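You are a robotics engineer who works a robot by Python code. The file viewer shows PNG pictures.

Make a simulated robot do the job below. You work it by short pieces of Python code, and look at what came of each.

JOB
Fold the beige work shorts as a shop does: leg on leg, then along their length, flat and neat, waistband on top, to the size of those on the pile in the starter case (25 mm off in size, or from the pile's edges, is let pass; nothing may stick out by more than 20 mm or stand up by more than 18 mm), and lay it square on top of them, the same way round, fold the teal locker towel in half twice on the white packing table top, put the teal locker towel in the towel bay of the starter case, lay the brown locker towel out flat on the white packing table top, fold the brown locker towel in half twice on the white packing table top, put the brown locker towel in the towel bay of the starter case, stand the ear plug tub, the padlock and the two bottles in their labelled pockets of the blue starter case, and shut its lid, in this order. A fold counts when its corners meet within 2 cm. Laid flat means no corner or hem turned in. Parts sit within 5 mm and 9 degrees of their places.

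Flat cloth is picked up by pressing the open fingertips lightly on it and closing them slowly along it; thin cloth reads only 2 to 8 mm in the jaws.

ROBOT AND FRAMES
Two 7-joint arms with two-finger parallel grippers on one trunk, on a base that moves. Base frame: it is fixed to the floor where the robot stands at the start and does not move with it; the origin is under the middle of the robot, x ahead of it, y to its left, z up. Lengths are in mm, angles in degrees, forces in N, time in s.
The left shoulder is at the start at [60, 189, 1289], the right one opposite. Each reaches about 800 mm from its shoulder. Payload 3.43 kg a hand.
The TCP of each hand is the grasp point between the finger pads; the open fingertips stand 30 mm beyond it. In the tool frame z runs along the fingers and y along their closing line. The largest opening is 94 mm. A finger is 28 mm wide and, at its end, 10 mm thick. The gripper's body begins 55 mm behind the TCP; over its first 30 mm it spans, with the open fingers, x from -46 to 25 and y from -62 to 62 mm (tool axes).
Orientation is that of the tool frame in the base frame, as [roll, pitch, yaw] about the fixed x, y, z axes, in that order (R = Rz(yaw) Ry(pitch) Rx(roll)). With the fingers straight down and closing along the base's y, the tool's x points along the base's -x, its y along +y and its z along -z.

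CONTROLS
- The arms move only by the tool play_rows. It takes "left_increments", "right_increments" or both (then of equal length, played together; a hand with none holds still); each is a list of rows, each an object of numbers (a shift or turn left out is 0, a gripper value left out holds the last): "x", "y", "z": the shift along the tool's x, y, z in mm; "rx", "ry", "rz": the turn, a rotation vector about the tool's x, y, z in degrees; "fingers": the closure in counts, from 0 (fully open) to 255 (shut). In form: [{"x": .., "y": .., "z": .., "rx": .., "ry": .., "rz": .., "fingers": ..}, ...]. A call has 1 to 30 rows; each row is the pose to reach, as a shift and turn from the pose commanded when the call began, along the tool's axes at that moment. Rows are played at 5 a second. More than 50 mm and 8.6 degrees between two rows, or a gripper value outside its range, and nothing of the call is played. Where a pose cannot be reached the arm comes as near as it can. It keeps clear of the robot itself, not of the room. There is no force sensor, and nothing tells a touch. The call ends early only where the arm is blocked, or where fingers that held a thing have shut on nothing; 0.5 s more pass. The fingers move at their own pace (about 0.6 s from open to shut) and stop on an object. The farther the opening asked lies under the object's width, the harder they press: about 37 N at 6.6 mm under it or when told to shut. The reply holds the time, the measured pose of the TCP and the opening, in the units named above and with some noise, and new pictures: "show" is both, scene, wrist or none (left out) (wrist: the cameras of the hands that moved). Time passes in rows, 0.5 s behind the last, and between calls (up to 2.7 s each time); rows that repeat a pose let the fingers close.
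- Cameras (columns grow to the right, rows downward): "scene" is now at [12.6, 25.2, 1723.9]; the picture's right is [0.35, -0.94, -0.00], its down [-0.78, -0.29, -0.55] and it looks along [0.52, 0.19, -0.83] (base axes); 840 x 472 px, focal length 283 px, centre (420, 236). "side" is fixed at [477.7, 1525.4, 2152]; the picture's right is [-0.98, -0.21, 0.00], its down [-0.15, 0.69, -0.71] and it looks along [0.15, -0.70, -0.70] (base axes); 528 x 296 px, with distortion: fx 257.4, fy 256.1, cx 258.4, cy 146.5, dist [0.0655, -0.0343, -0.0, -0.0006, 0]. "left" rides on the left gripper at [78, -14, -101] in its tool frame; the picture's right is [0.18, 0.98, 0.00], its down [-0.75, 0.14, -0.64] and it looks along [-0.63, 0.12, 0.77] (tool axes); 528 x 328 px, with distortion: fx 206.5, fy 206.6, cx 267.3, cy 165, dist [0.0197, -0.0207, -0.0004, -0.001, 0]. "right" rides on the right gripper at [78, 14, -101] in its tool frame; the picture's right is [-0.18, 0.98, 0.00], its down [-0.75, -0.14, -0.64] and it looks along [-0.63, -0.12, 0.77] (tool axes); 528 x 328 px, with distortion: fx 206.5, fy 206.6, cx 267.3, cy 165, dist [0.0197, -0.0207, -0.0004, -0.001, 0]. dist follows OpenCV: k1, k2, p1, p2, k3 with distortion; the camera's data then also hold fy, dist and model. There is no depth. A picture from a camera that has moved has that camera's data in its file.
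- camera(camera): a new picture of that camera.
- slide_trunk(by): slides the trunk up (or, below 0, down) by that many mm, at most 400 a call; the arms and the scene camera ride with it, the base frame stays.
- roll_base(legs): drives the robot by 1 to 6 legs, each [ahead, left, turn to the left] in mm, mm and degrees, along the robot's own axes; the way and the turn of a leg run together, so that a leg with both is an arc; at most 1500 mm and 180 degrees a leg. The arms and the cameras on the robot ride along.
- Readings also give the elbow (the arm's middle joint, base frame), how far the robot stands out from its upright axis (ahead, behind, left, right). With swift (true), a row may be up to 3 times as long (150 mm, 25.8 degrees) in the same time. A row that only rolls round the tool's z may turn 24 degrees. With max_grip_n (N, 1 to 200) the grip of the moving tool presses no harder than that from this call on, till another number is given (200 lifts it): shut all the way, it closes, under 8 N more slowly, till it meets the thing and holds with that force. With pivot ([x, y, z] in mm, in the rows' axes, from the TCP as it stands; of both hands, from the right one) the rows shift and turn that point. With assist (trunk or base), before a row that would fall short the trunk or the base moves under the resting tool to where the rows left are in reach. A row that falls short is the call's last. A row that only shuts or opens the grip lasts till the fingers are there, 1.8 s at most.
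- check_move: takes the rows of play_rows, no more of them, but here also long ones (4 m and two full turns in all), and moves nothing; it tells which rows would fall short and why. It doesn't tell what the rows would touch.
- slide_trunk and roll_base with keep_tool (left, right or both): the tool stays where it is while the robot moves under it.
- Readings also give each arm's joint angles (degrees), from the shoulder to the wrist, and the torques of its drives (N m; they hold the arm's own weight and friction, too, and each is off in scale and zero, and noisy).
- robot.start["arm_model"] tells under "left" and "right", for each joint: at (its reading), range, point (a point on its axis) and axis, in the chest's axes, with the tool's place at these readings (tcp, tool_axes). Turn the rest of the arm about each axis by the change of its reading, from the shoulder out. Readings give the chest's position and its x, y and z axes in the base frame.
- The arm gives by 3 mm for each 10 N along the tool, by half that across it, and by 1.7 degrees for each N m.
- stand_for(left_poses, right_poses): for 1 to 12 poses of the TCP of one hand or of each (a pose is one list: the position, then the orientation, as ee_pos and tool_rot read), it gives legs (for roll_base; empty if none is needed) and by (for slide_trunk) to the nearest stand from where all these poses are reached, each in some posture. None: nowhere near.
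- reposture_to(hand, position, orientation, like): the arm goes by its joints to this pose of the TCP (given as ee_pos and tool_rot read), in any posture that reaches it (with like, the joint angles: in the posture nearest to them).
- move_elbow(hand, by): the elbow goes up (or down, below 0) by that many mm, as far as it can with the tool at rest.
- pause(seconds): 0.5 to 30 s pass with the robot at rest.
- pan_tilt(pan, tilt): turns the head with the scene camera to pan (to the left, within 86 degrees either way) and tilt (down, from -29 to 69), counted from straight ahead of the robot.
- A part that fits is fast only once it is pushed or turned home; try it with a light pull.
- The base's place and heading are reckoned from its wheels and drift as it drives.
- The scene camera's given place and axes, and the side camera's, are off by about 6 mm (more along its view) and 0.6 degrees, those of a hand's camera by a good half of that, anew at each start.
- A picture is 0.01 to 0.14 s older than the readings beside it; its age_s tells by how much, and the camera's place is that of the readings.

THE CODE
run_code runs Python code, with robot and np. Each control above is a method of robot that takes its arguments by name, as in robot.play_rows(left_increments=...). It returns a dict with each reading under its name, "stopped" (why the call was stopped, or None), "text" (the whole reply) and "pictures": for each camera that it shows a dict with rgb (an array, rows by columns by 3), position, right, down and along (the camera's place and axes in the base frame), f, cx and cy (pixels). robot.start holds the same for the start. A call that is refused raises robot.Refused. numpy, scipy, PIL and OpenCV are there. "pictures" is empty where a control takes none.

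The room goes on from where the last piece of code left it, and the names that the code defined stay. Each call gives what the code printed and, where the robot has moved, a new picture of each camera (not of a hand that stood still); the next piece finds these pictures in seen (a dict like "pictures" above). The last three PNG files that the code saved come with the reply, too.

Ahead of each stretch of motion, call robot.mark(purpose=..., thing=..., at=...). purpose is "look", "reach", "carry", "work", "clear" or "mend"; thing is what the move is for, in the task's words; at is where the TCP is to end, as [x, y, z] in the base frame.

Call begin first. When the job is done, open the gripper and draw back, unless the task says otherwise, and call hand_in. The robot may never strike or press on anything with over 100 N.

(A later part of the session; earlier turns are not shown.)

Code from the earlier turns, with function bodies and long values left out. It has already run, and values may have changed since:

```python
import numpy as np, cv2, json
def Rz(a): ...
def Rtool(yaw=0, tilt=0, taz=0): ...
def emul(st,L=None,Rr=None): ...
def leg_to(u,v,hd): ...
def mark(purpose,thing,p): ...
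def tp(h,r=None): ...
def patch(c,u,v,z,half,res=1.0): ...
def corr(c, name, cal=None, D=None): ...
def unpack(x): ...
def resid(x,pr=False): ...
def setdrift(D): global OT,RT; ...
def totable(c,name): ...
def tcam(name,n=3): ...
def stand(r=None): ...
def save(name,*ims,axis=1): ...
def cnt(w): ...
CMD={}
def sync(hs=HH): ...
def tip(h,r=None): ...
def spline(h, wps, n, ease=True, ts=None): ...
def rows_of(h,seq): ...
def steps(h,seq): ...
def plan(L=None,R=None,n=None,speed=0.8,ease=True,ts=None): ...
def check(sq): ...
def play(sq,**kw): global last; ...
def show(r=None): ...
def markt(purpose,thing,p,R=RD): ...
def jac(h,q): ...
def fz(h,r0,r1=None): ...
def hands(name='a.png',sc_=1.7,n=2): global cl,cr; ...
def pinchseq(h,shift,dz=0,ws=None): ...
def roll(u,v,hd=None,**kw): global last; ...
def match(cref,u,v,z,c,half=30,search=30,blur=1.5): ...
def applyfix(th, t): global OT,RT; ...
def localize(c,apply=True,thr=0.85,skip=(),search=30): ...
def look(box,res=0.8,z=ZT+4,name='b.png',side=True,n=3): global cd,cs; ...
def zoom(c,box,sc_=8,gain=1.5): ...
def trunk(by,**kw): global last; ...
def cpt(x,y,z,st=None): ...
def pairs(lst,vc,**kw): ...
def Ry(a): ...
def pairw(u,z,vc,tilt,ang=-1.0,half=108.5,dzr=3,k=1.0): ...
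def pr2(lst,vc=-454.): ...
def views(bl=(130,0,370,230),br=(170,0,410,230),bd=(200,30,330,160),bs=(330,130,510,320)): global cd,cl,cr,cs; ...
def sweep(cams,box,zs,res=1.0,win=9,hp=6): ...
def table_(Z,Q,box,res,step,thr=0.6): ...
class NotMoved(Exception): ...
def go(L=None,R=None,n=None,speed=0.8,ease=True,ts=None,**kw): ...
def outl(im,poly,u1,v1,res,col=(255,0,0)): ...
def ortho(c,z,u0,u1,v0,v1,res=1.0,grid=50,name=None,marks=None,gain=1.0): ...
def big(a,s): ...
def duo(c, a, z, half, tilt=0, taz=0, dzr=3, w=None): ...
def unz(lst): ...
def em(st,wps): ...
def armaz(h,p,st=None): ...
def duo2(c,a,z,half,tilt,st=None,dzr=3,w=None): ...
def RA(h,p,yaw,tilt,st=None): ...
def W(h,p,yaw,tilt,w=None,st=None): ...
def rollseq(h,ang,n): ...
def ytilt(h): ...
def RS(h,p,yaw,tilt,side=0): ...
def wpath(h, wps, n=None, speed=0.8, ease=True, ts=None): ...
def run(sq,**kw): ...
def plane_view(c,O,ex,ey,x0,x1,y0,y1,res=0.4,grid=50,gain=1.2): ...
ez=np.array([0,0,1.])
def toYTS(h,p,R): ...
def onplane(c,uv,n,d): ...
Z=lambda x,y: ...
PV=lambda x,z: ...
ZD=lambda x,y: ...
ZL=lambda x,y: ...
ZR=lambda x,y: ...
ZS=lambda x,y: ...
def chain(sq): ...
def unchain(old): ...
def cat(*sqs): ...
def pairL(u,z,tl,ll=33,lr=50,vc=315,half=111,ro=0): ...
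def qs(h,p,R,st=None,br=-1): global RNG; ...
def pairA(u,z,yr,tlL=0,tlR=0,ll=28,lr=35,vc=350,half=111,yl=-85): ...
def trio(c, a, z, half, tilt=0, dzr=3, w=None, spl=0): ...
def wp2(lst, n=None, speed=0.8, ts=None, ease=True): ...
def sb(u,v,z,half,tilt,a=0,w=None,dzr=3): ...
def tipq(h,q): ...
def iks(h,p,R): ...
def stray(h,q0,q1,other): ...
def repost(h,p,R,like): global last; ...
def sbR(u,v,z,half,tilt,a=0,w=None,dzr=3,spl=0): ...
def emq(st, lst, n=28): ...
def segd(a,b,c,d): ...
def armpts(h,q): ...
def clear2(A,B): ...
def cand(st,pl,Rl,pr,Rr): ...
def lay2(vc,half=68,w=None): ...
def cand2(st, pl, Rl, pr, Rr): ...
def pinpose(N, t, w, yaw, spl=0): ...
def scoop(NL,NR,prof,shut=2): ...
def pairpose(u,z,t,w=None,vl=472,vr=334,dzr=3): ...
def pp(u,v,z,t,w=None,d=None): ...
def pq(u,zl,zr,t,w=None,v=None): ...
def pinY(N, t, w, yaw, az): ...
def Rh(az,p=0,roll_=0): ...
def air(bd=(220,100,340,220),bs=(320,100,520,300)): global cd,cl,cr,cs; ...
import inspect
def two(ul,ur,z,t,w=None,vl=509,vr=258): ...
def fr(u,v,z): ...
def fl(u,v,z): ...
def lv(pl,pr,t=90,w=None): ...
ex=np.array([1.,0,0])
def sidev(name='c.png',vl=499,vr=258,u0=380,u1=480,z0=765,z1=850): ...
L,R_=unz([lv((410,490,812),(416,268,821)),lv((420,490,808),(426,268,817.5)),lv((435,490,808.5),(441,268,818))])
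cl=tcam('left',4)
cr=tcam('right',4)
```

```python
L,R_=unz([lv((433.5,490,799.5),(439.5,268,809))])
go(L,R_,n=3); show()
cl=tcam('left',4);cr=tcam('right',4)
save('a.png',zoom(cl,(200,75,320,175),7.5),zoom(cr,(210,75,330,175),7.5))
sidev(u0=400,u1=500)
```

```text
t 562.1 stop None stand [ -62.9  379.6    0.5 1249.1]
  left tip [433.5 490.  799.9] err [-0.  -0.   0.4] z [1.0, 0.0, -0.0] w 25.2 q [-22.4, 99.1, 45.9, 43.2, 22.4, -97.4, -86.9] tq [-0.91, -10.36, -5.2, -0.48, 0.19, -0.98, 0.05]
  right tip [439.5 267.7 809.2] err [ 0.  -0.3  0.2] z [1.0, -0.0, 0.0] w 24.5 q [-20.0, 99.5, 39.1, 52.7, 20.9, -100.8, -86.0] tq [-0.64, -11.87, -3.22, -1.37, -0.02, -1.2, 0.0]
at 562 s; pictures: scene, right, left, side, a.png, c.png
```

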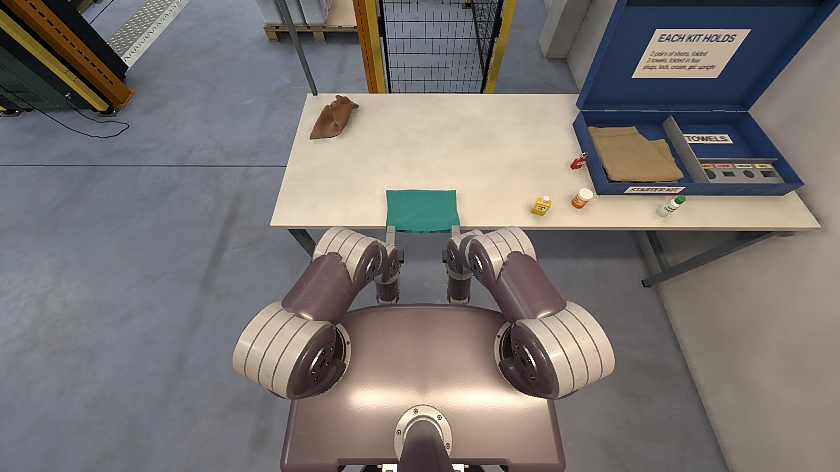

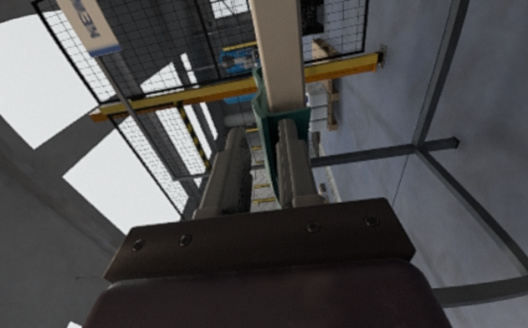

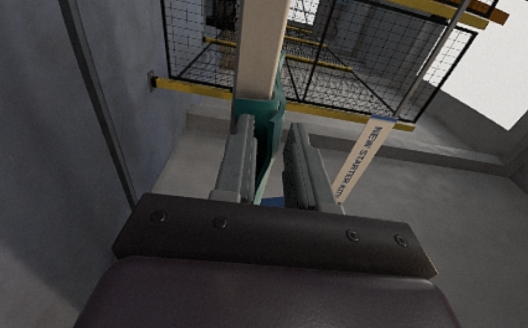

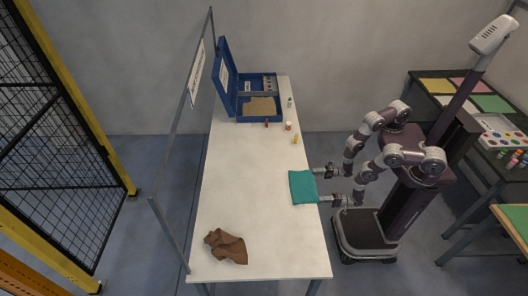

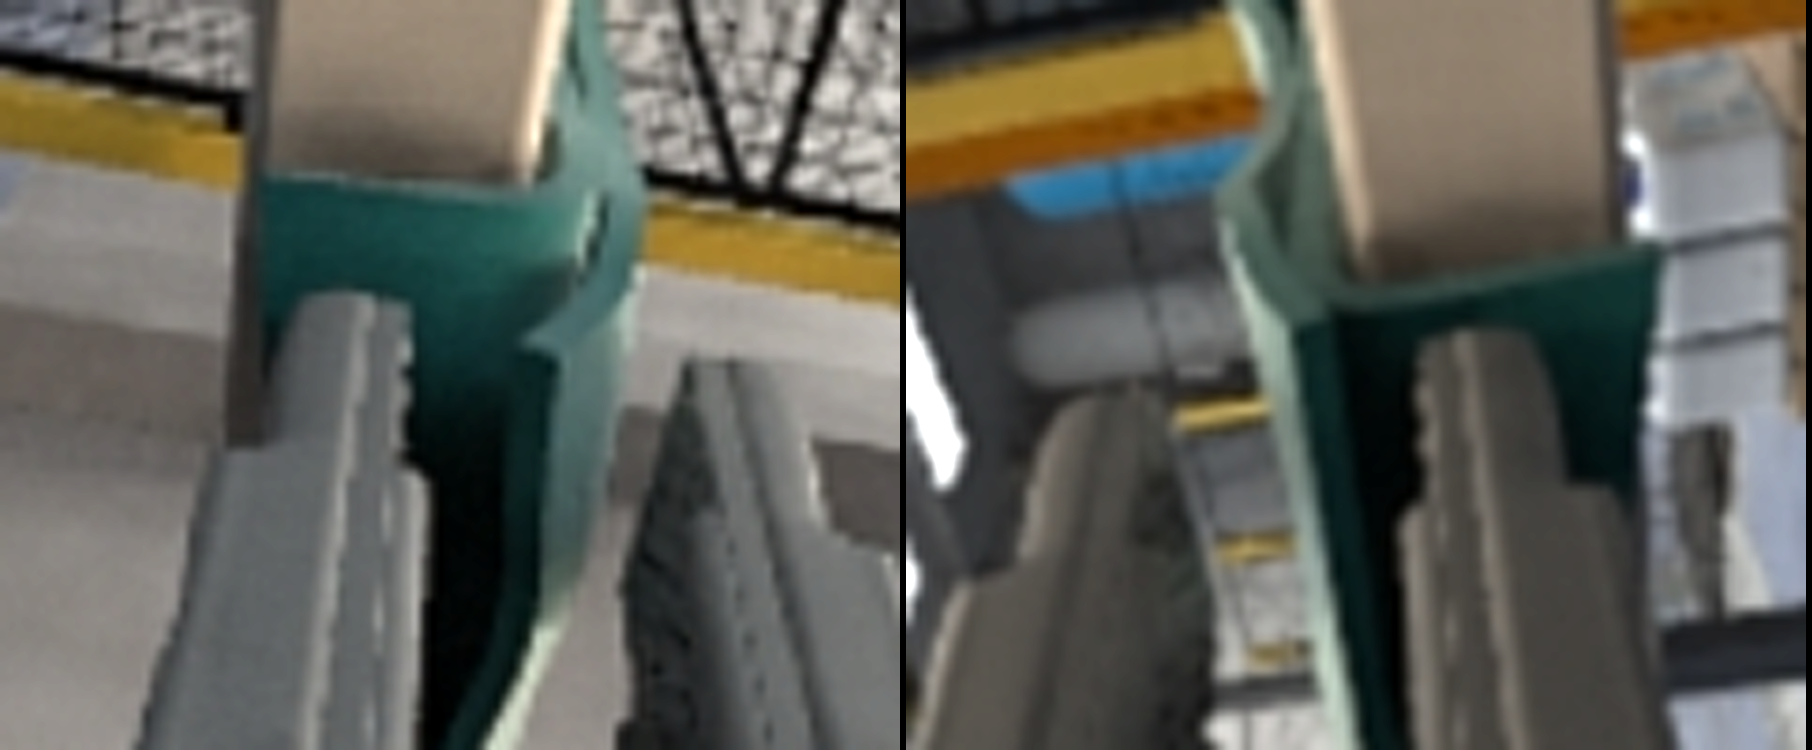

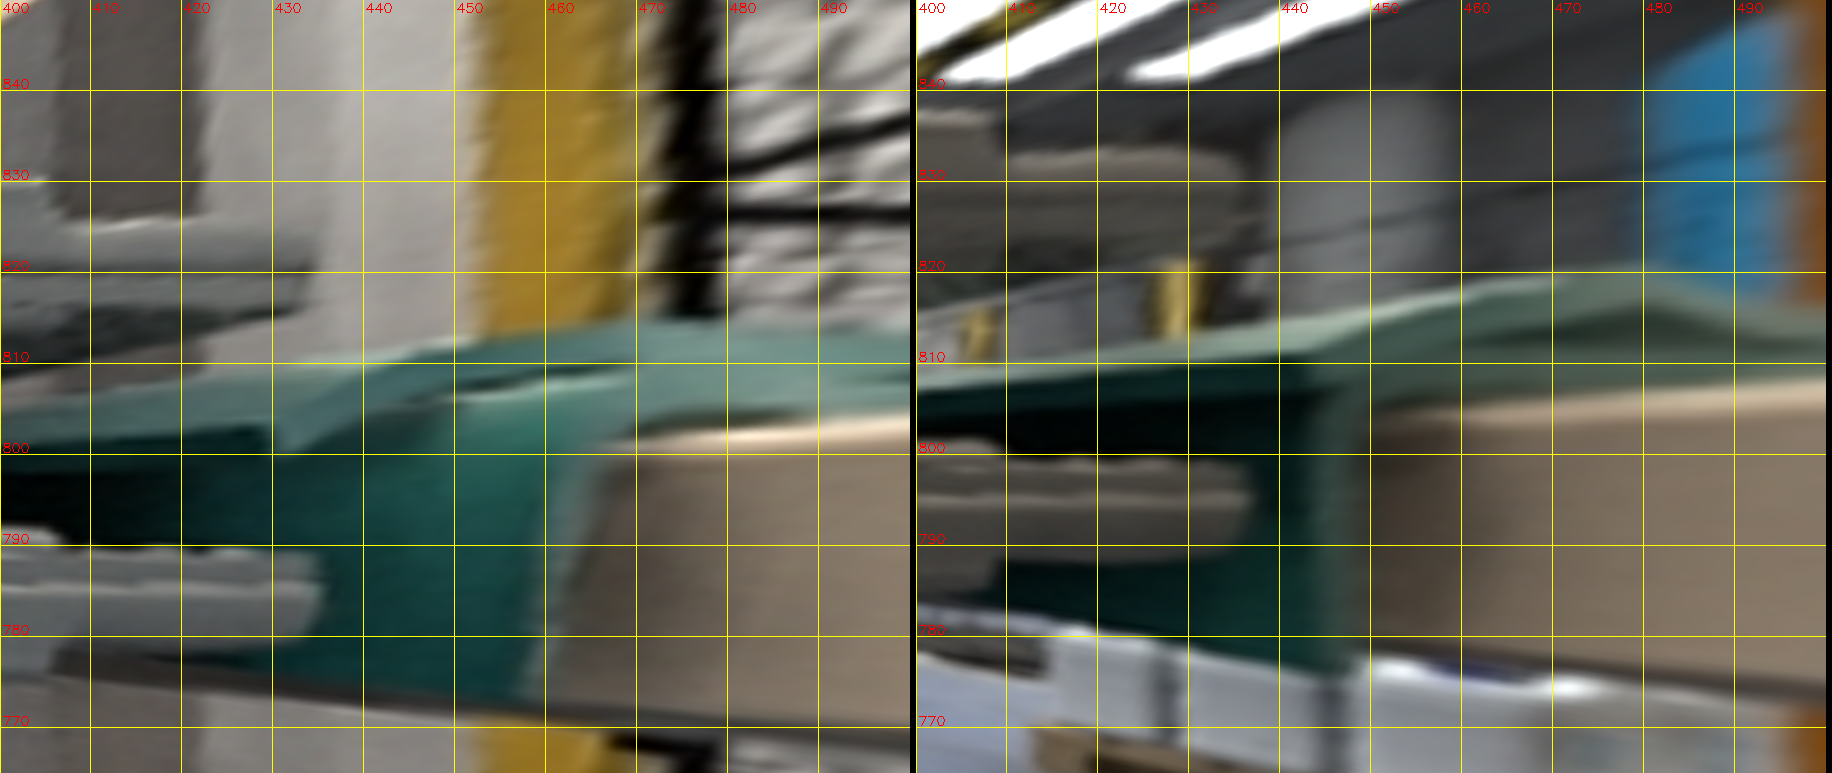

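```python
lst=[]
for i,w in enumerate([24,20,16,12,7,0,0,0]):
    f=min(1,(25-w)/22.)
    lst.append(lv((435.8,490,800+9.5*f),(442,268,809.2+6.5*f),90,w))
L,R_=unz(lst); run({'left':L,'right':R_}); show()
cl=tcam('left',4);cr=tcam('right',4)
save('a.png',zoom(cl,(200,75,320,175),7.5),zoom(cr,(210,75,330,175),7.5))
sidev(u0=400,u1=500)
```

```text
t 563.8 stop None stand [ -62.9  379.6    0.5 1249.1]
  left tip [435.8 490.3 809.7] err [-0.   0.3  0.2] z [1.0, 0.0, -0.01] w 2.7 q [-22.1, 96.1, 47.4, 45.3, 21.9, -98.0, -86.7] tq [-0.22, -11.05, -4.73, -0.51, 0.15, -1.12, -0.04]
  right tip [441.3 267.7 815.5] err [-0.7 -0.3 -0.2] z [1.0, -0.0, -0.0] w 2.7 q [-19.8, 97.3, 40.0, 54.4, 20.8, -101.0, -85.8] tq [-1.13, -11.0, -3.38, -2.01, -0.01, -1.17, 0.03]
at 564 s; pictures: scene, right, left, side, a.png, c.png
```

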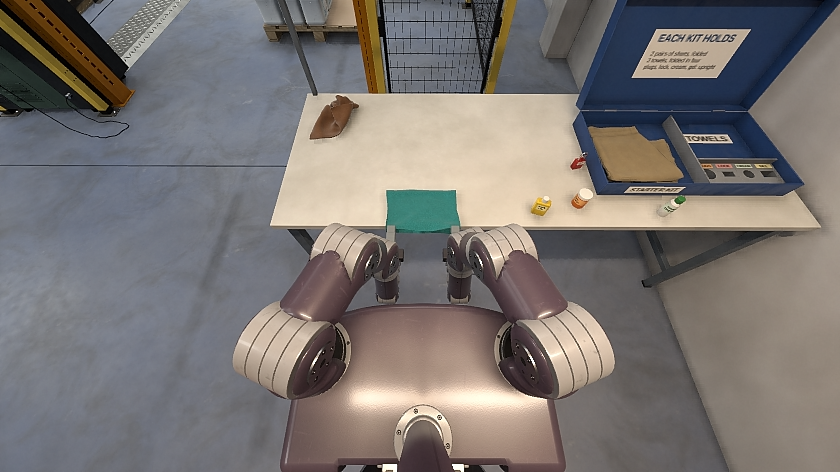

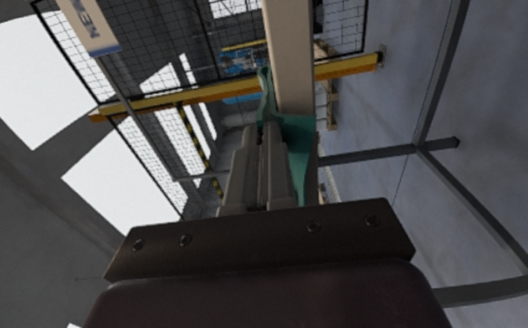

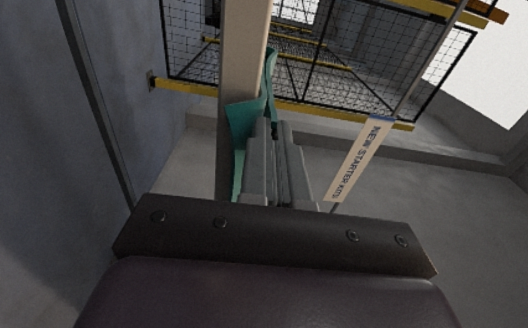

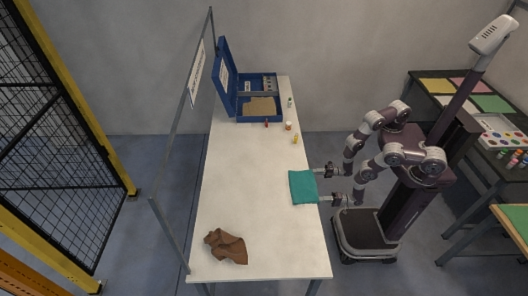

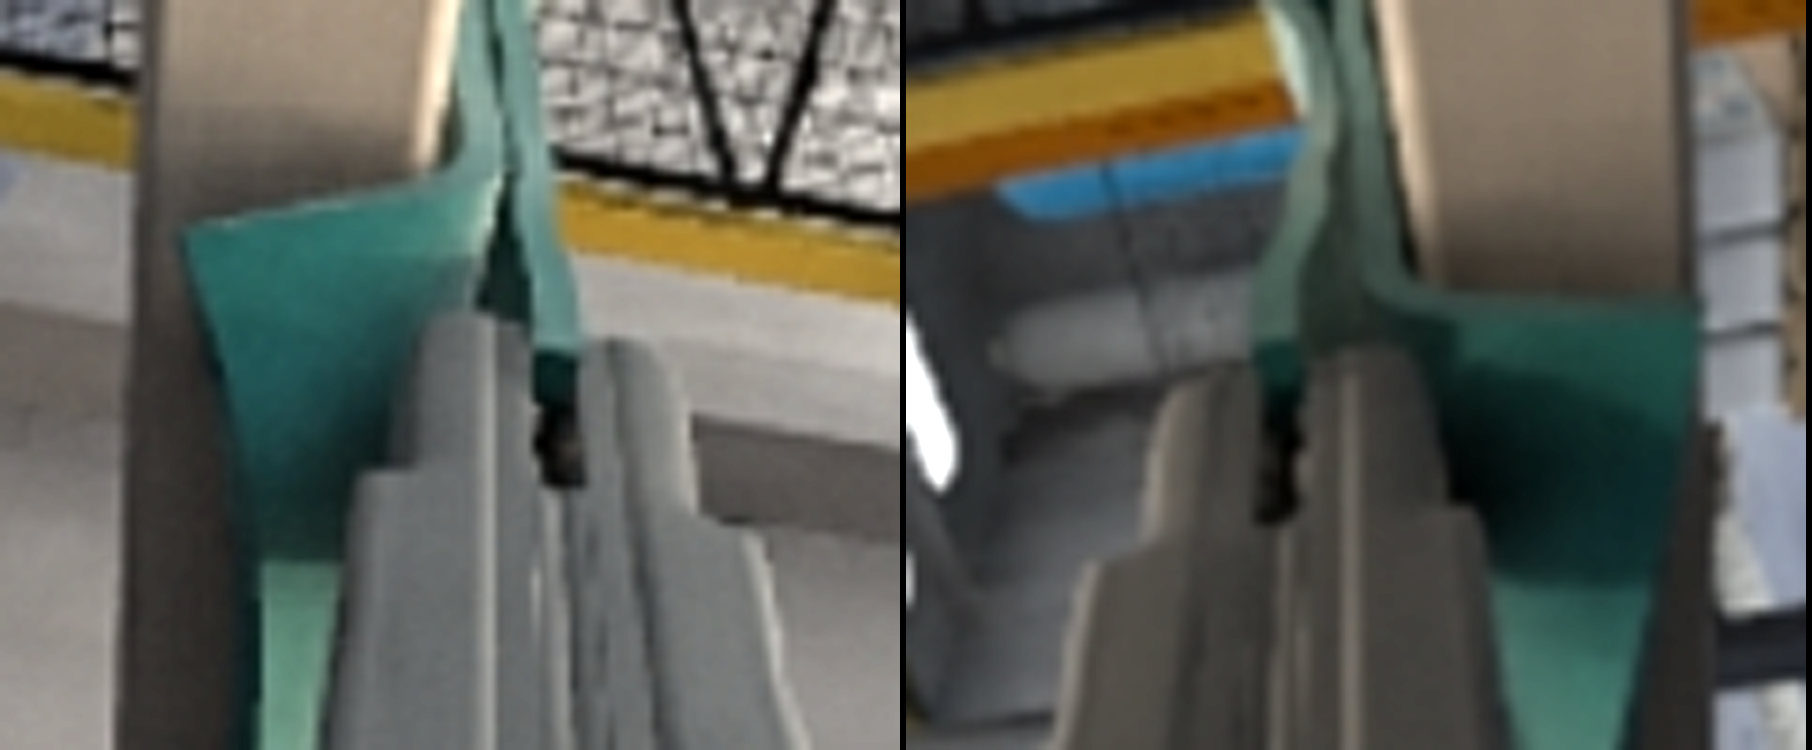

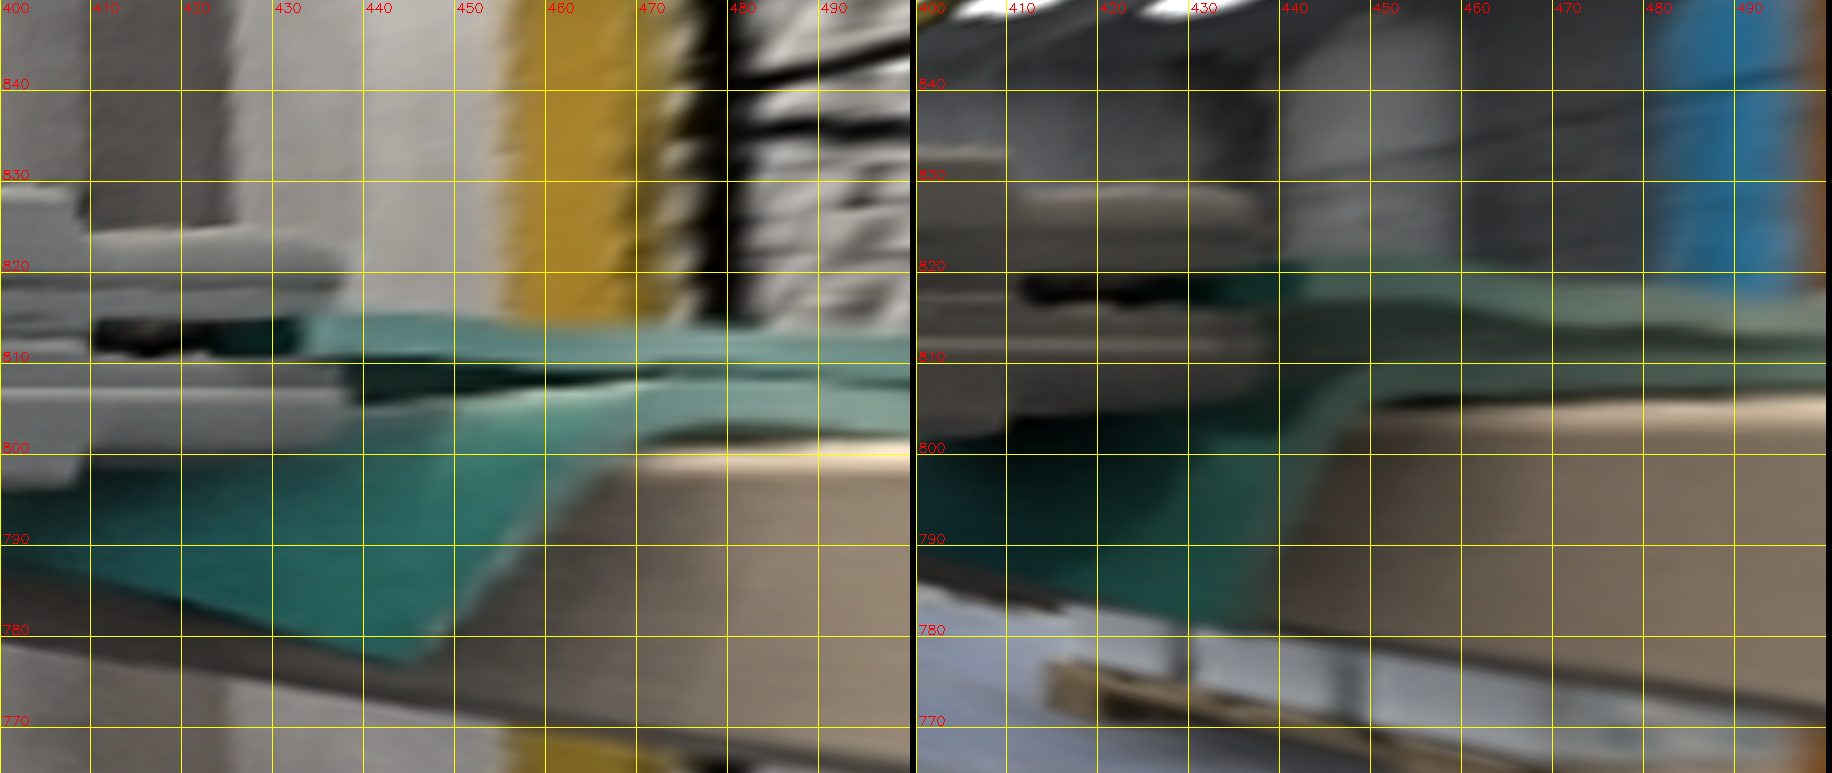

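```python
pl0=CMD['left'][0].copy(); pr0=CMD['right'][0].copy()
dl=np.array([-8,9,0.]); dr=np.array([-18,6,0.])
def mid(f,e,h): return lv(pl0+dl*f+[e,0,h],pr0+dr*f+[e,0,h])
L,R_=unz([mid(0,1,12),mid(0.1,8,27),mid(0.5,14,39),mid(1,14,38),mid(1,6,18),mid(1,0,1)])
go(L,R_,n=12); show()
cl=tcam('left',4);cr=tcam('right',4)
save('a.png',zoom(cl,(200,55,320,175),7),zoom(cr,(210,55,330,175),7))
sidev(u0=400,u1=500,vl=510,vr=256)
look((380,680,200,580),0.5,side=False)
```

```text
t 566.6 stop None stand [ -62.9  379.6    0.5 1249.1]
  left tip [428.1 499.4 810.8] err [0.3 0.4 0.3] z [1.0, -0.0, 0.0] w 2.7 q [-20.5, 95.9, 48.8, 45.7, 20.4, -100.0, -86.4] tq [-0.25, -11.07, -4.0, 0.05, 0.03, -0.96, 0.05]
  right tip [423.6 273.5 816.6] err [-0.4 -0.5 -0.1] z [1.0, -0.0, 0.0] w 2.7 q [-23.0, 97.0, 41.9, 55.1, 24.2, -103.1, -84.3] tq [-0.87, -11.18, -2.75, -1.87, 0.1, -1.16, 0.04]
at 567 s; pictures: scene, right, left, side, a.png, c.png, b.png
```

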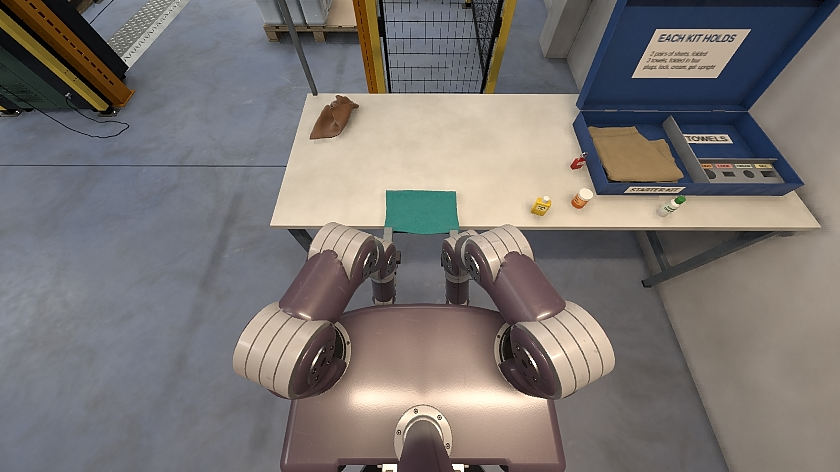

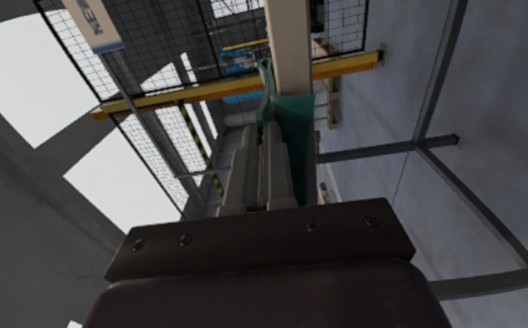

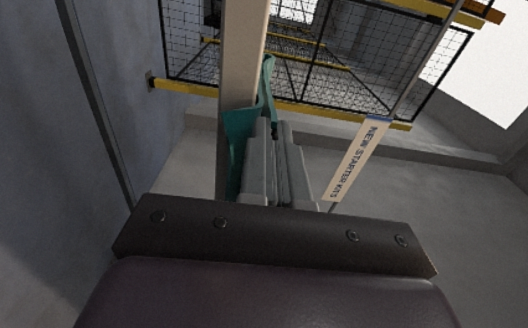

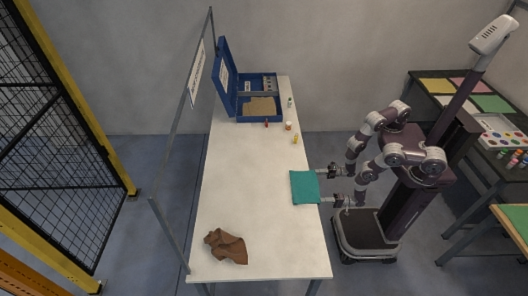

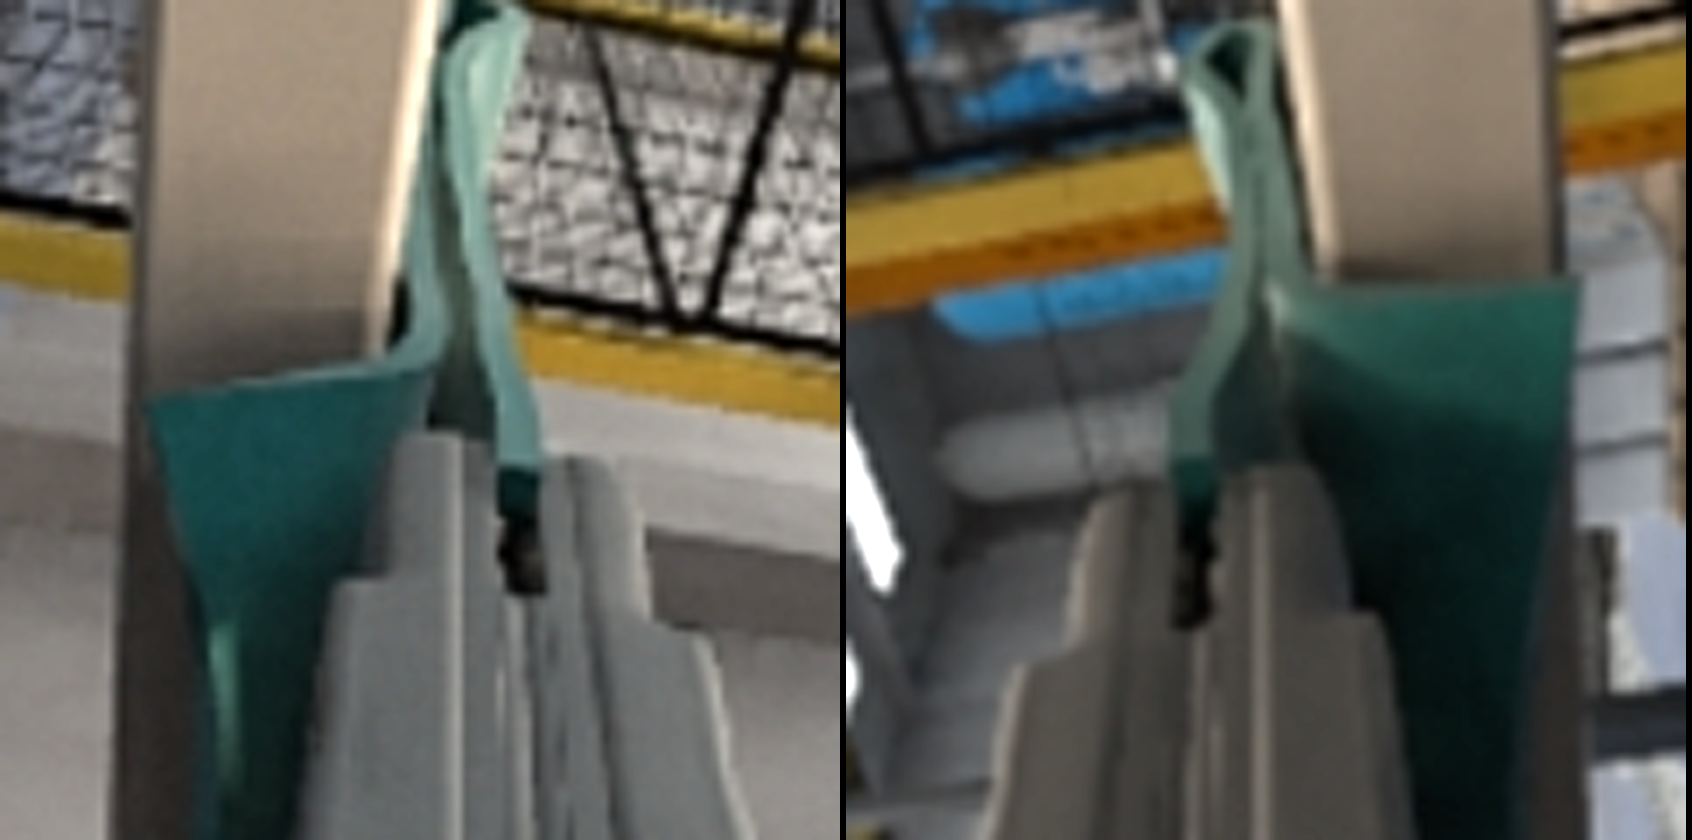

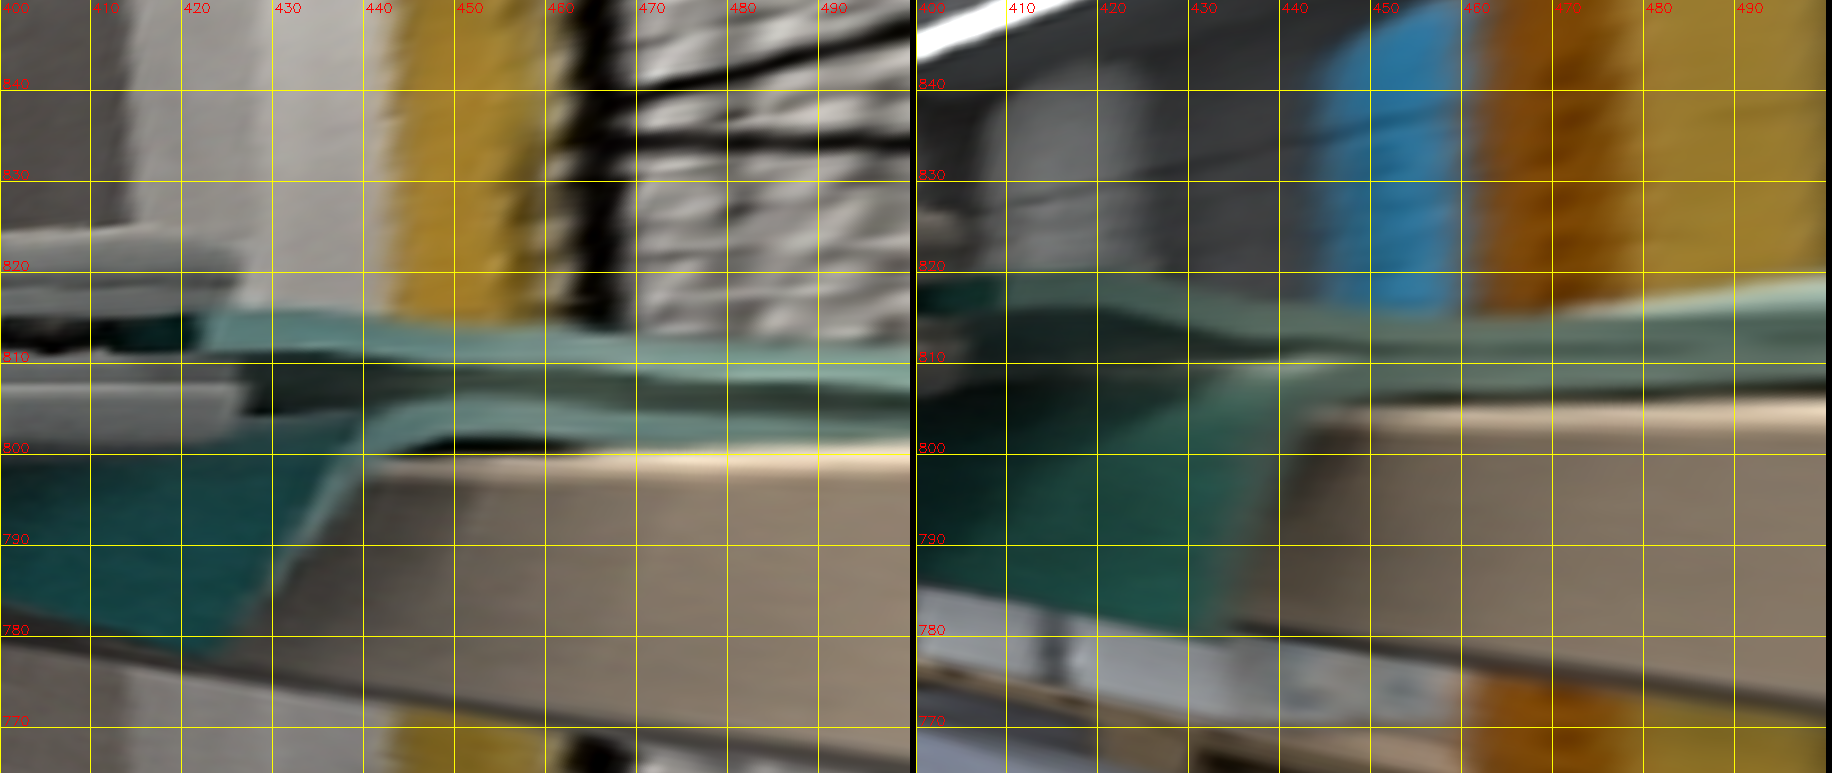

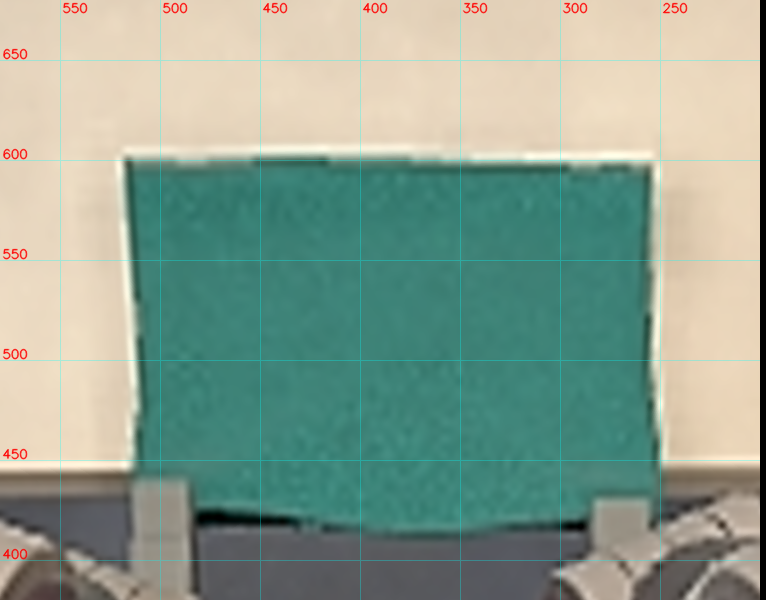

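```python
pl0=CMD['left'][0].copy(); pr0=CMD['right'][0].copy()
dl=np.array([-5,0,0.]); dr=np.array([-0.5,0,0.])
L,R_=unz([mid(0,2,14),mid(0.6,7,25),mid(1,5,17),mid(1,0,0)])
go(L,R_,n=7)
markt('clear','teal locker towel',[395,386,815],Ry(-90)@Rtool(-90))
pl0=CMD['left'][0].copy(); pr0=CMD['right'][0].copy()
lst=[lv(pl0+d,pr0+d,90,w) for d,w in [([0,0,-1],9),([0,0,-3],16),([-4,0,-4],20),([-14,0,-4],24),([-26,0,-2],28),([-34,0,2],30)]]
L,R_=unz(lst); run({'left':L,'right':R_}); show()
cl=tcam('left',4);cr=tcam('right',4)
save('a.png',zoom(cl,(200,40,320,160),7),zoom(cr,(210,40,330,160),7))
sidev(u0=400,u1=500,vl=511,vr=256)
look((380,680,200,580),0.5,side=False)
```

```text
t 570.6 stop None stand [ -62.9  379.6    0.5 1249.1]
  left tip [388.5 499.2 813. ] err [-0.3  0.2  0.5] z [1.0, -0.0, 0.0] w 30.6 q [-25.0, 94.8, 53.3, 48.2, 25.5, -104.8, -83.1] tq [-0.26, -10.16, -3.0, 0.73, 0.11, -1.02, 0.01]
  right tip [389.  274.  818.3] err [-0.5  0.  -0.4] z [1.0, -0.0, -0.0] w 30.6 q [-27.7, 96.0, 45.8, 57.3, 29.5, -106.7, -80.6] tq [-0.86, -9.61, -2.9, -1.57, 0.03, -1.16, 0.01]
at 571 s; pictures: scene, right, left, side, a.png, c.png, b.png
```

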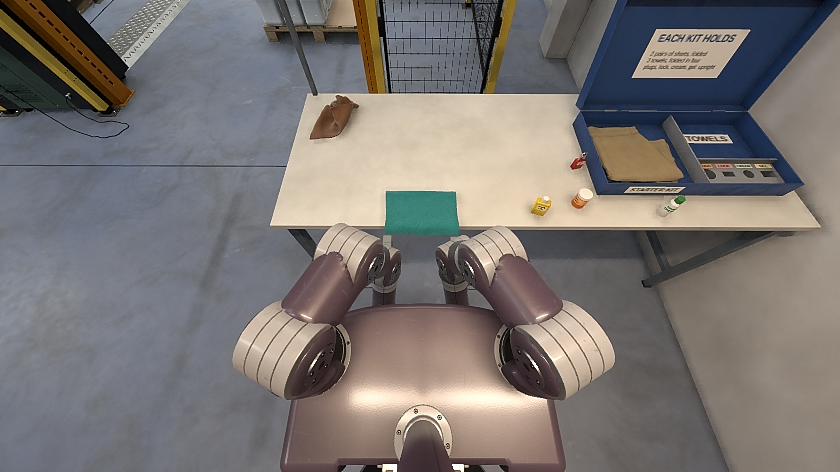

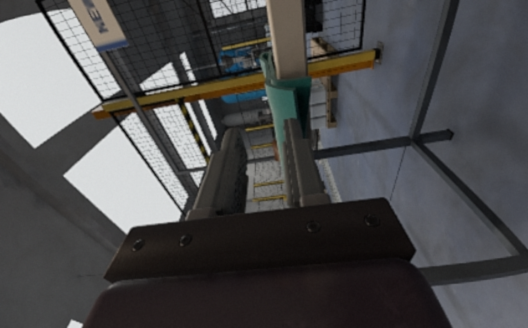

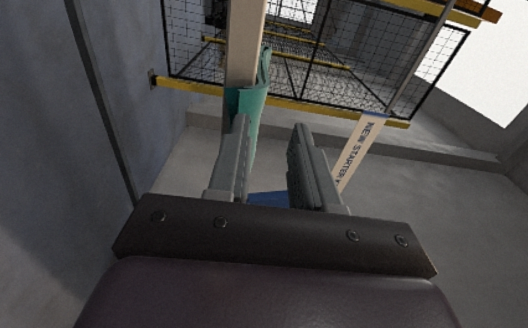

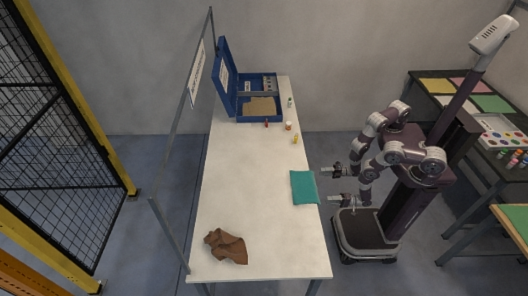

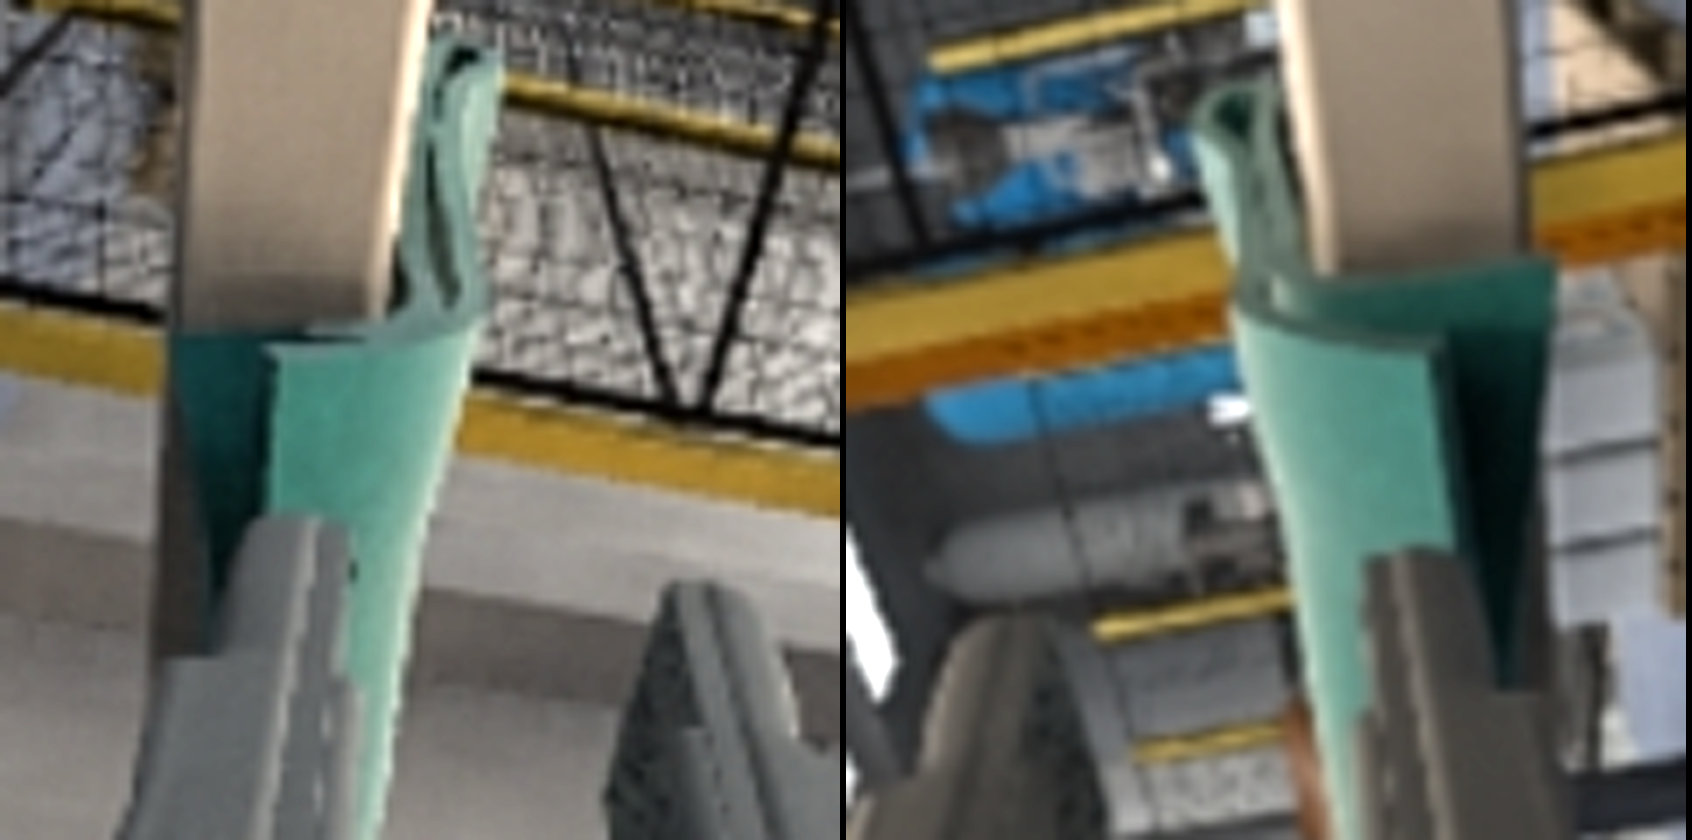

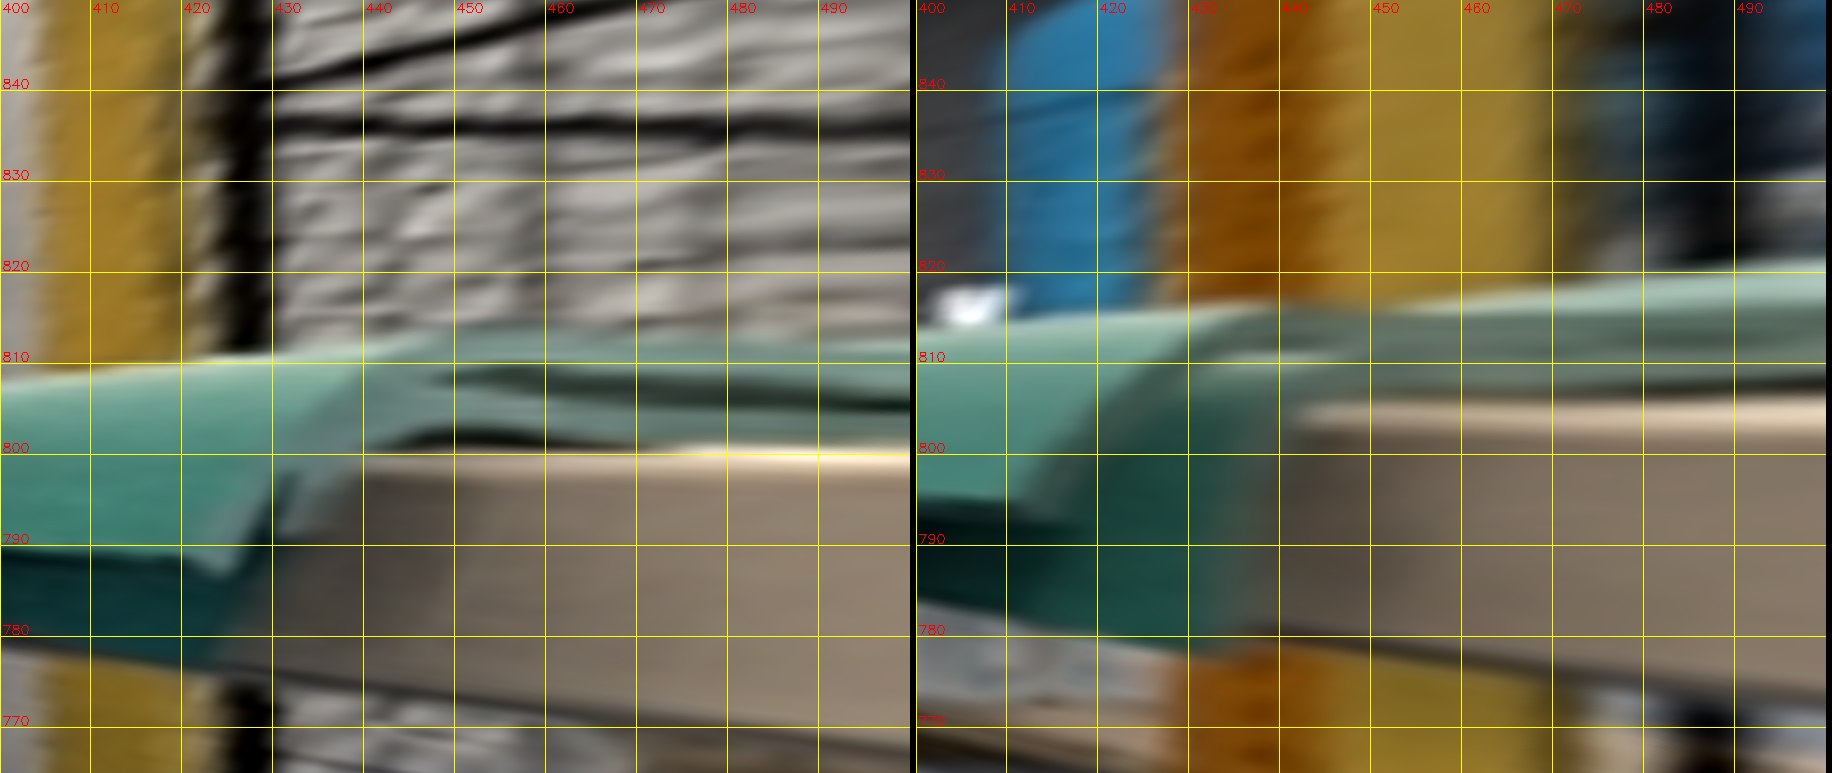

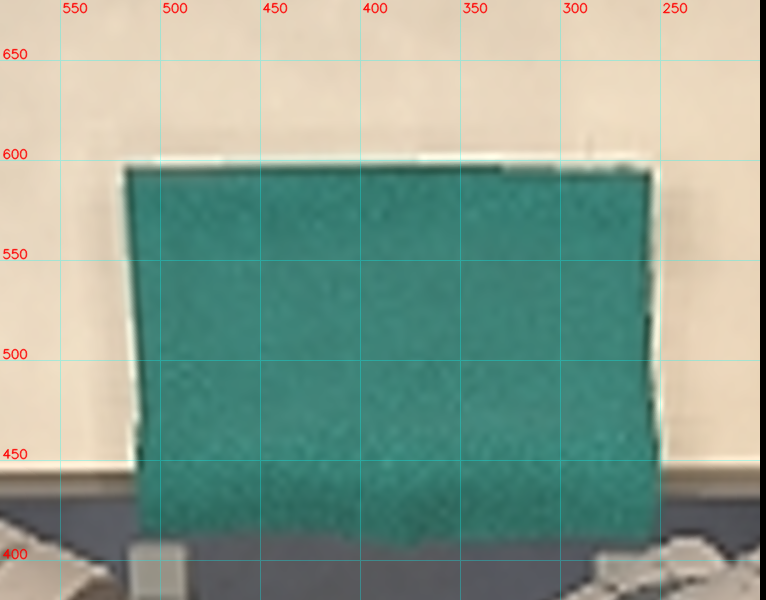

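```python
vp=379
for st in [(171,464,4,1320),(171,464,0,1320),(171,480,4,1320),(150,464,4,1320),(171,450,8,1320)]:
    for ul,ur in [(483,620),(440,572)]:
        print(st,ul,ur,cand(st,[ul,vp,802],Rtool(0),[ur,vp,804],Rtool(180)))
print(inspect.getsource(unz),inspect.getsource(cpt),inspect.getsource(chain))
```

```text
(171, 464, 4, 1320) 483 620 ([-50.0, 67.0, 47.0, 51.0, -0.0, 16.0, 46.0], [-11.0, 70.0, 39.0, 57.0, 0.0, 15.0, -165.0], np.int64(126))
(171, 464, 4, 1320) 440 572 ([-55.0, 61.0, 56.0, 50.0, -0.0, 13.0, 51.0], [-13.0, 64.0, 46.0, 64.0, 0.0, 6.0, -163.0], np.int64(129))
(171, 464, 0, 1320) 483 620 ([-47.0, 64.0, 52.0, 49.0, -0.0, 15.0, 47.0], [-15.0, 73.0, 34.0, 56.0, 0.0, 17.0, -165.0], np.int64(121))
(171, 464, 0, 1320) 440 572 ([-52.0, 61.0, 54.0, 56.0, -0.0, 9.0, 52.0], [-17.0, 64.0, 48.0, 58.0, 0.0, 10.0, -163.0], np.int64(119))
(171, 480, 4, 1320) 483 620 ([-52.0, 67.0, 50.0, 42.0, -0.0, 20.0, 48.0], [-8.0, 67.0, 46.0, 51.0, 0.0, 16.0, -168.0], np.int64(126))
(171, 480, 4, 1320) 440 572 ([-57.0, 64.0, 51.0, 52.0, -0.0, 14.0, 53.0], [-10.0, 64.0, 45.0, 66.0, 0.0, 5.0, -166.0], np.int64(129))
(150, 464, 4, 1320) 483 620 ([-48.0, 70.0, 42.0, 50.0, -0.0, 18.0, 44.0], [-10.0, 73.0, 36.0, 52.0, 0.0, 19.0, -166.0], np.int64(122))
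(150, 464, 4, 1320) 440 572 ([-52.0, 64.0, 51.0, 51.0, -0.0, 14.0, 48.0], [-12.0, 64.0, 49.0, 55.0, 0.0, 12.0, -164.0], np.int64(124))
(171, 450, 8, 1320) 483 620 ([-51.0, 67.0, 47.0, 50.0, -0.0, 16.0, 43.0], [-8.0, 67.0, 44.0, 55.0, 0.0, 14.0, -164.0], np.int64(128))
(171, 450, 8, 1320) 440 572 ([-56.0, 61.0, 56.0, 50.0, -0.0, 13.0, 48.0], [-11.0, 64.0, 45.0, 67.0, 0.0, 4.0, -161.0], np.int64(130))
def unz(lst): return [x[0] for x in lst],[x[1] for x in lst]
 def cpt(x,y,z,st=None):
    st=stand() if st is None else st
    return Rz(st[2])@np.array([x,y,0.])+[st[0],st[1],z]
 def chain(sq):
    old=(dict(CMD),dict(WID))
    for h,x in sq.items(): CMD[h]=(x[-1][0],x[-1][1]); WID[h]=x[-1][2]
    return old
at 571 s; pictures: none, as the robot has not moved
```

```python
def relp(p,stf,stc=None):
    stc=stand() if stc is None else stc
    q=Rz(stf[2]).T@(np.array(p,float)-[stf[0],stf[1],0]); return Rz(stc[2])@q+[stc[0],stc[1],0]
markt('reach','teal locker towel',[572,379,804])
trunk(1320-stand()[3])
stf=(171,455,7,1320); dh=stand()[2]-stf[2]
pl=relp([440,379,872],stf); pr=relp([575,379,875],stf); print(pl,pr,ytilt('left'),ytilt('right'))
sq=wp2([(([315,455,880],-65,35,55),([375,265,880],125,25,55)),((pl,dh,0,64),(pr,180+dh,0,64))],speed=0.8)
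print(len(sq['left']),check(sq))
```

```text
[195.7 273.4 872. ] [329.8 258.1 875. ] (np.float64(-90.01736560678808), np.float64(90.00000000000001), np.float64(9.951758169307894)) (np.float64(89.88280877391713), np.float64(89.8978032787865), np.float64(-11.901522494813033))
25 every row is in reach
at 572 s; pictures: scene, right, left, side
```

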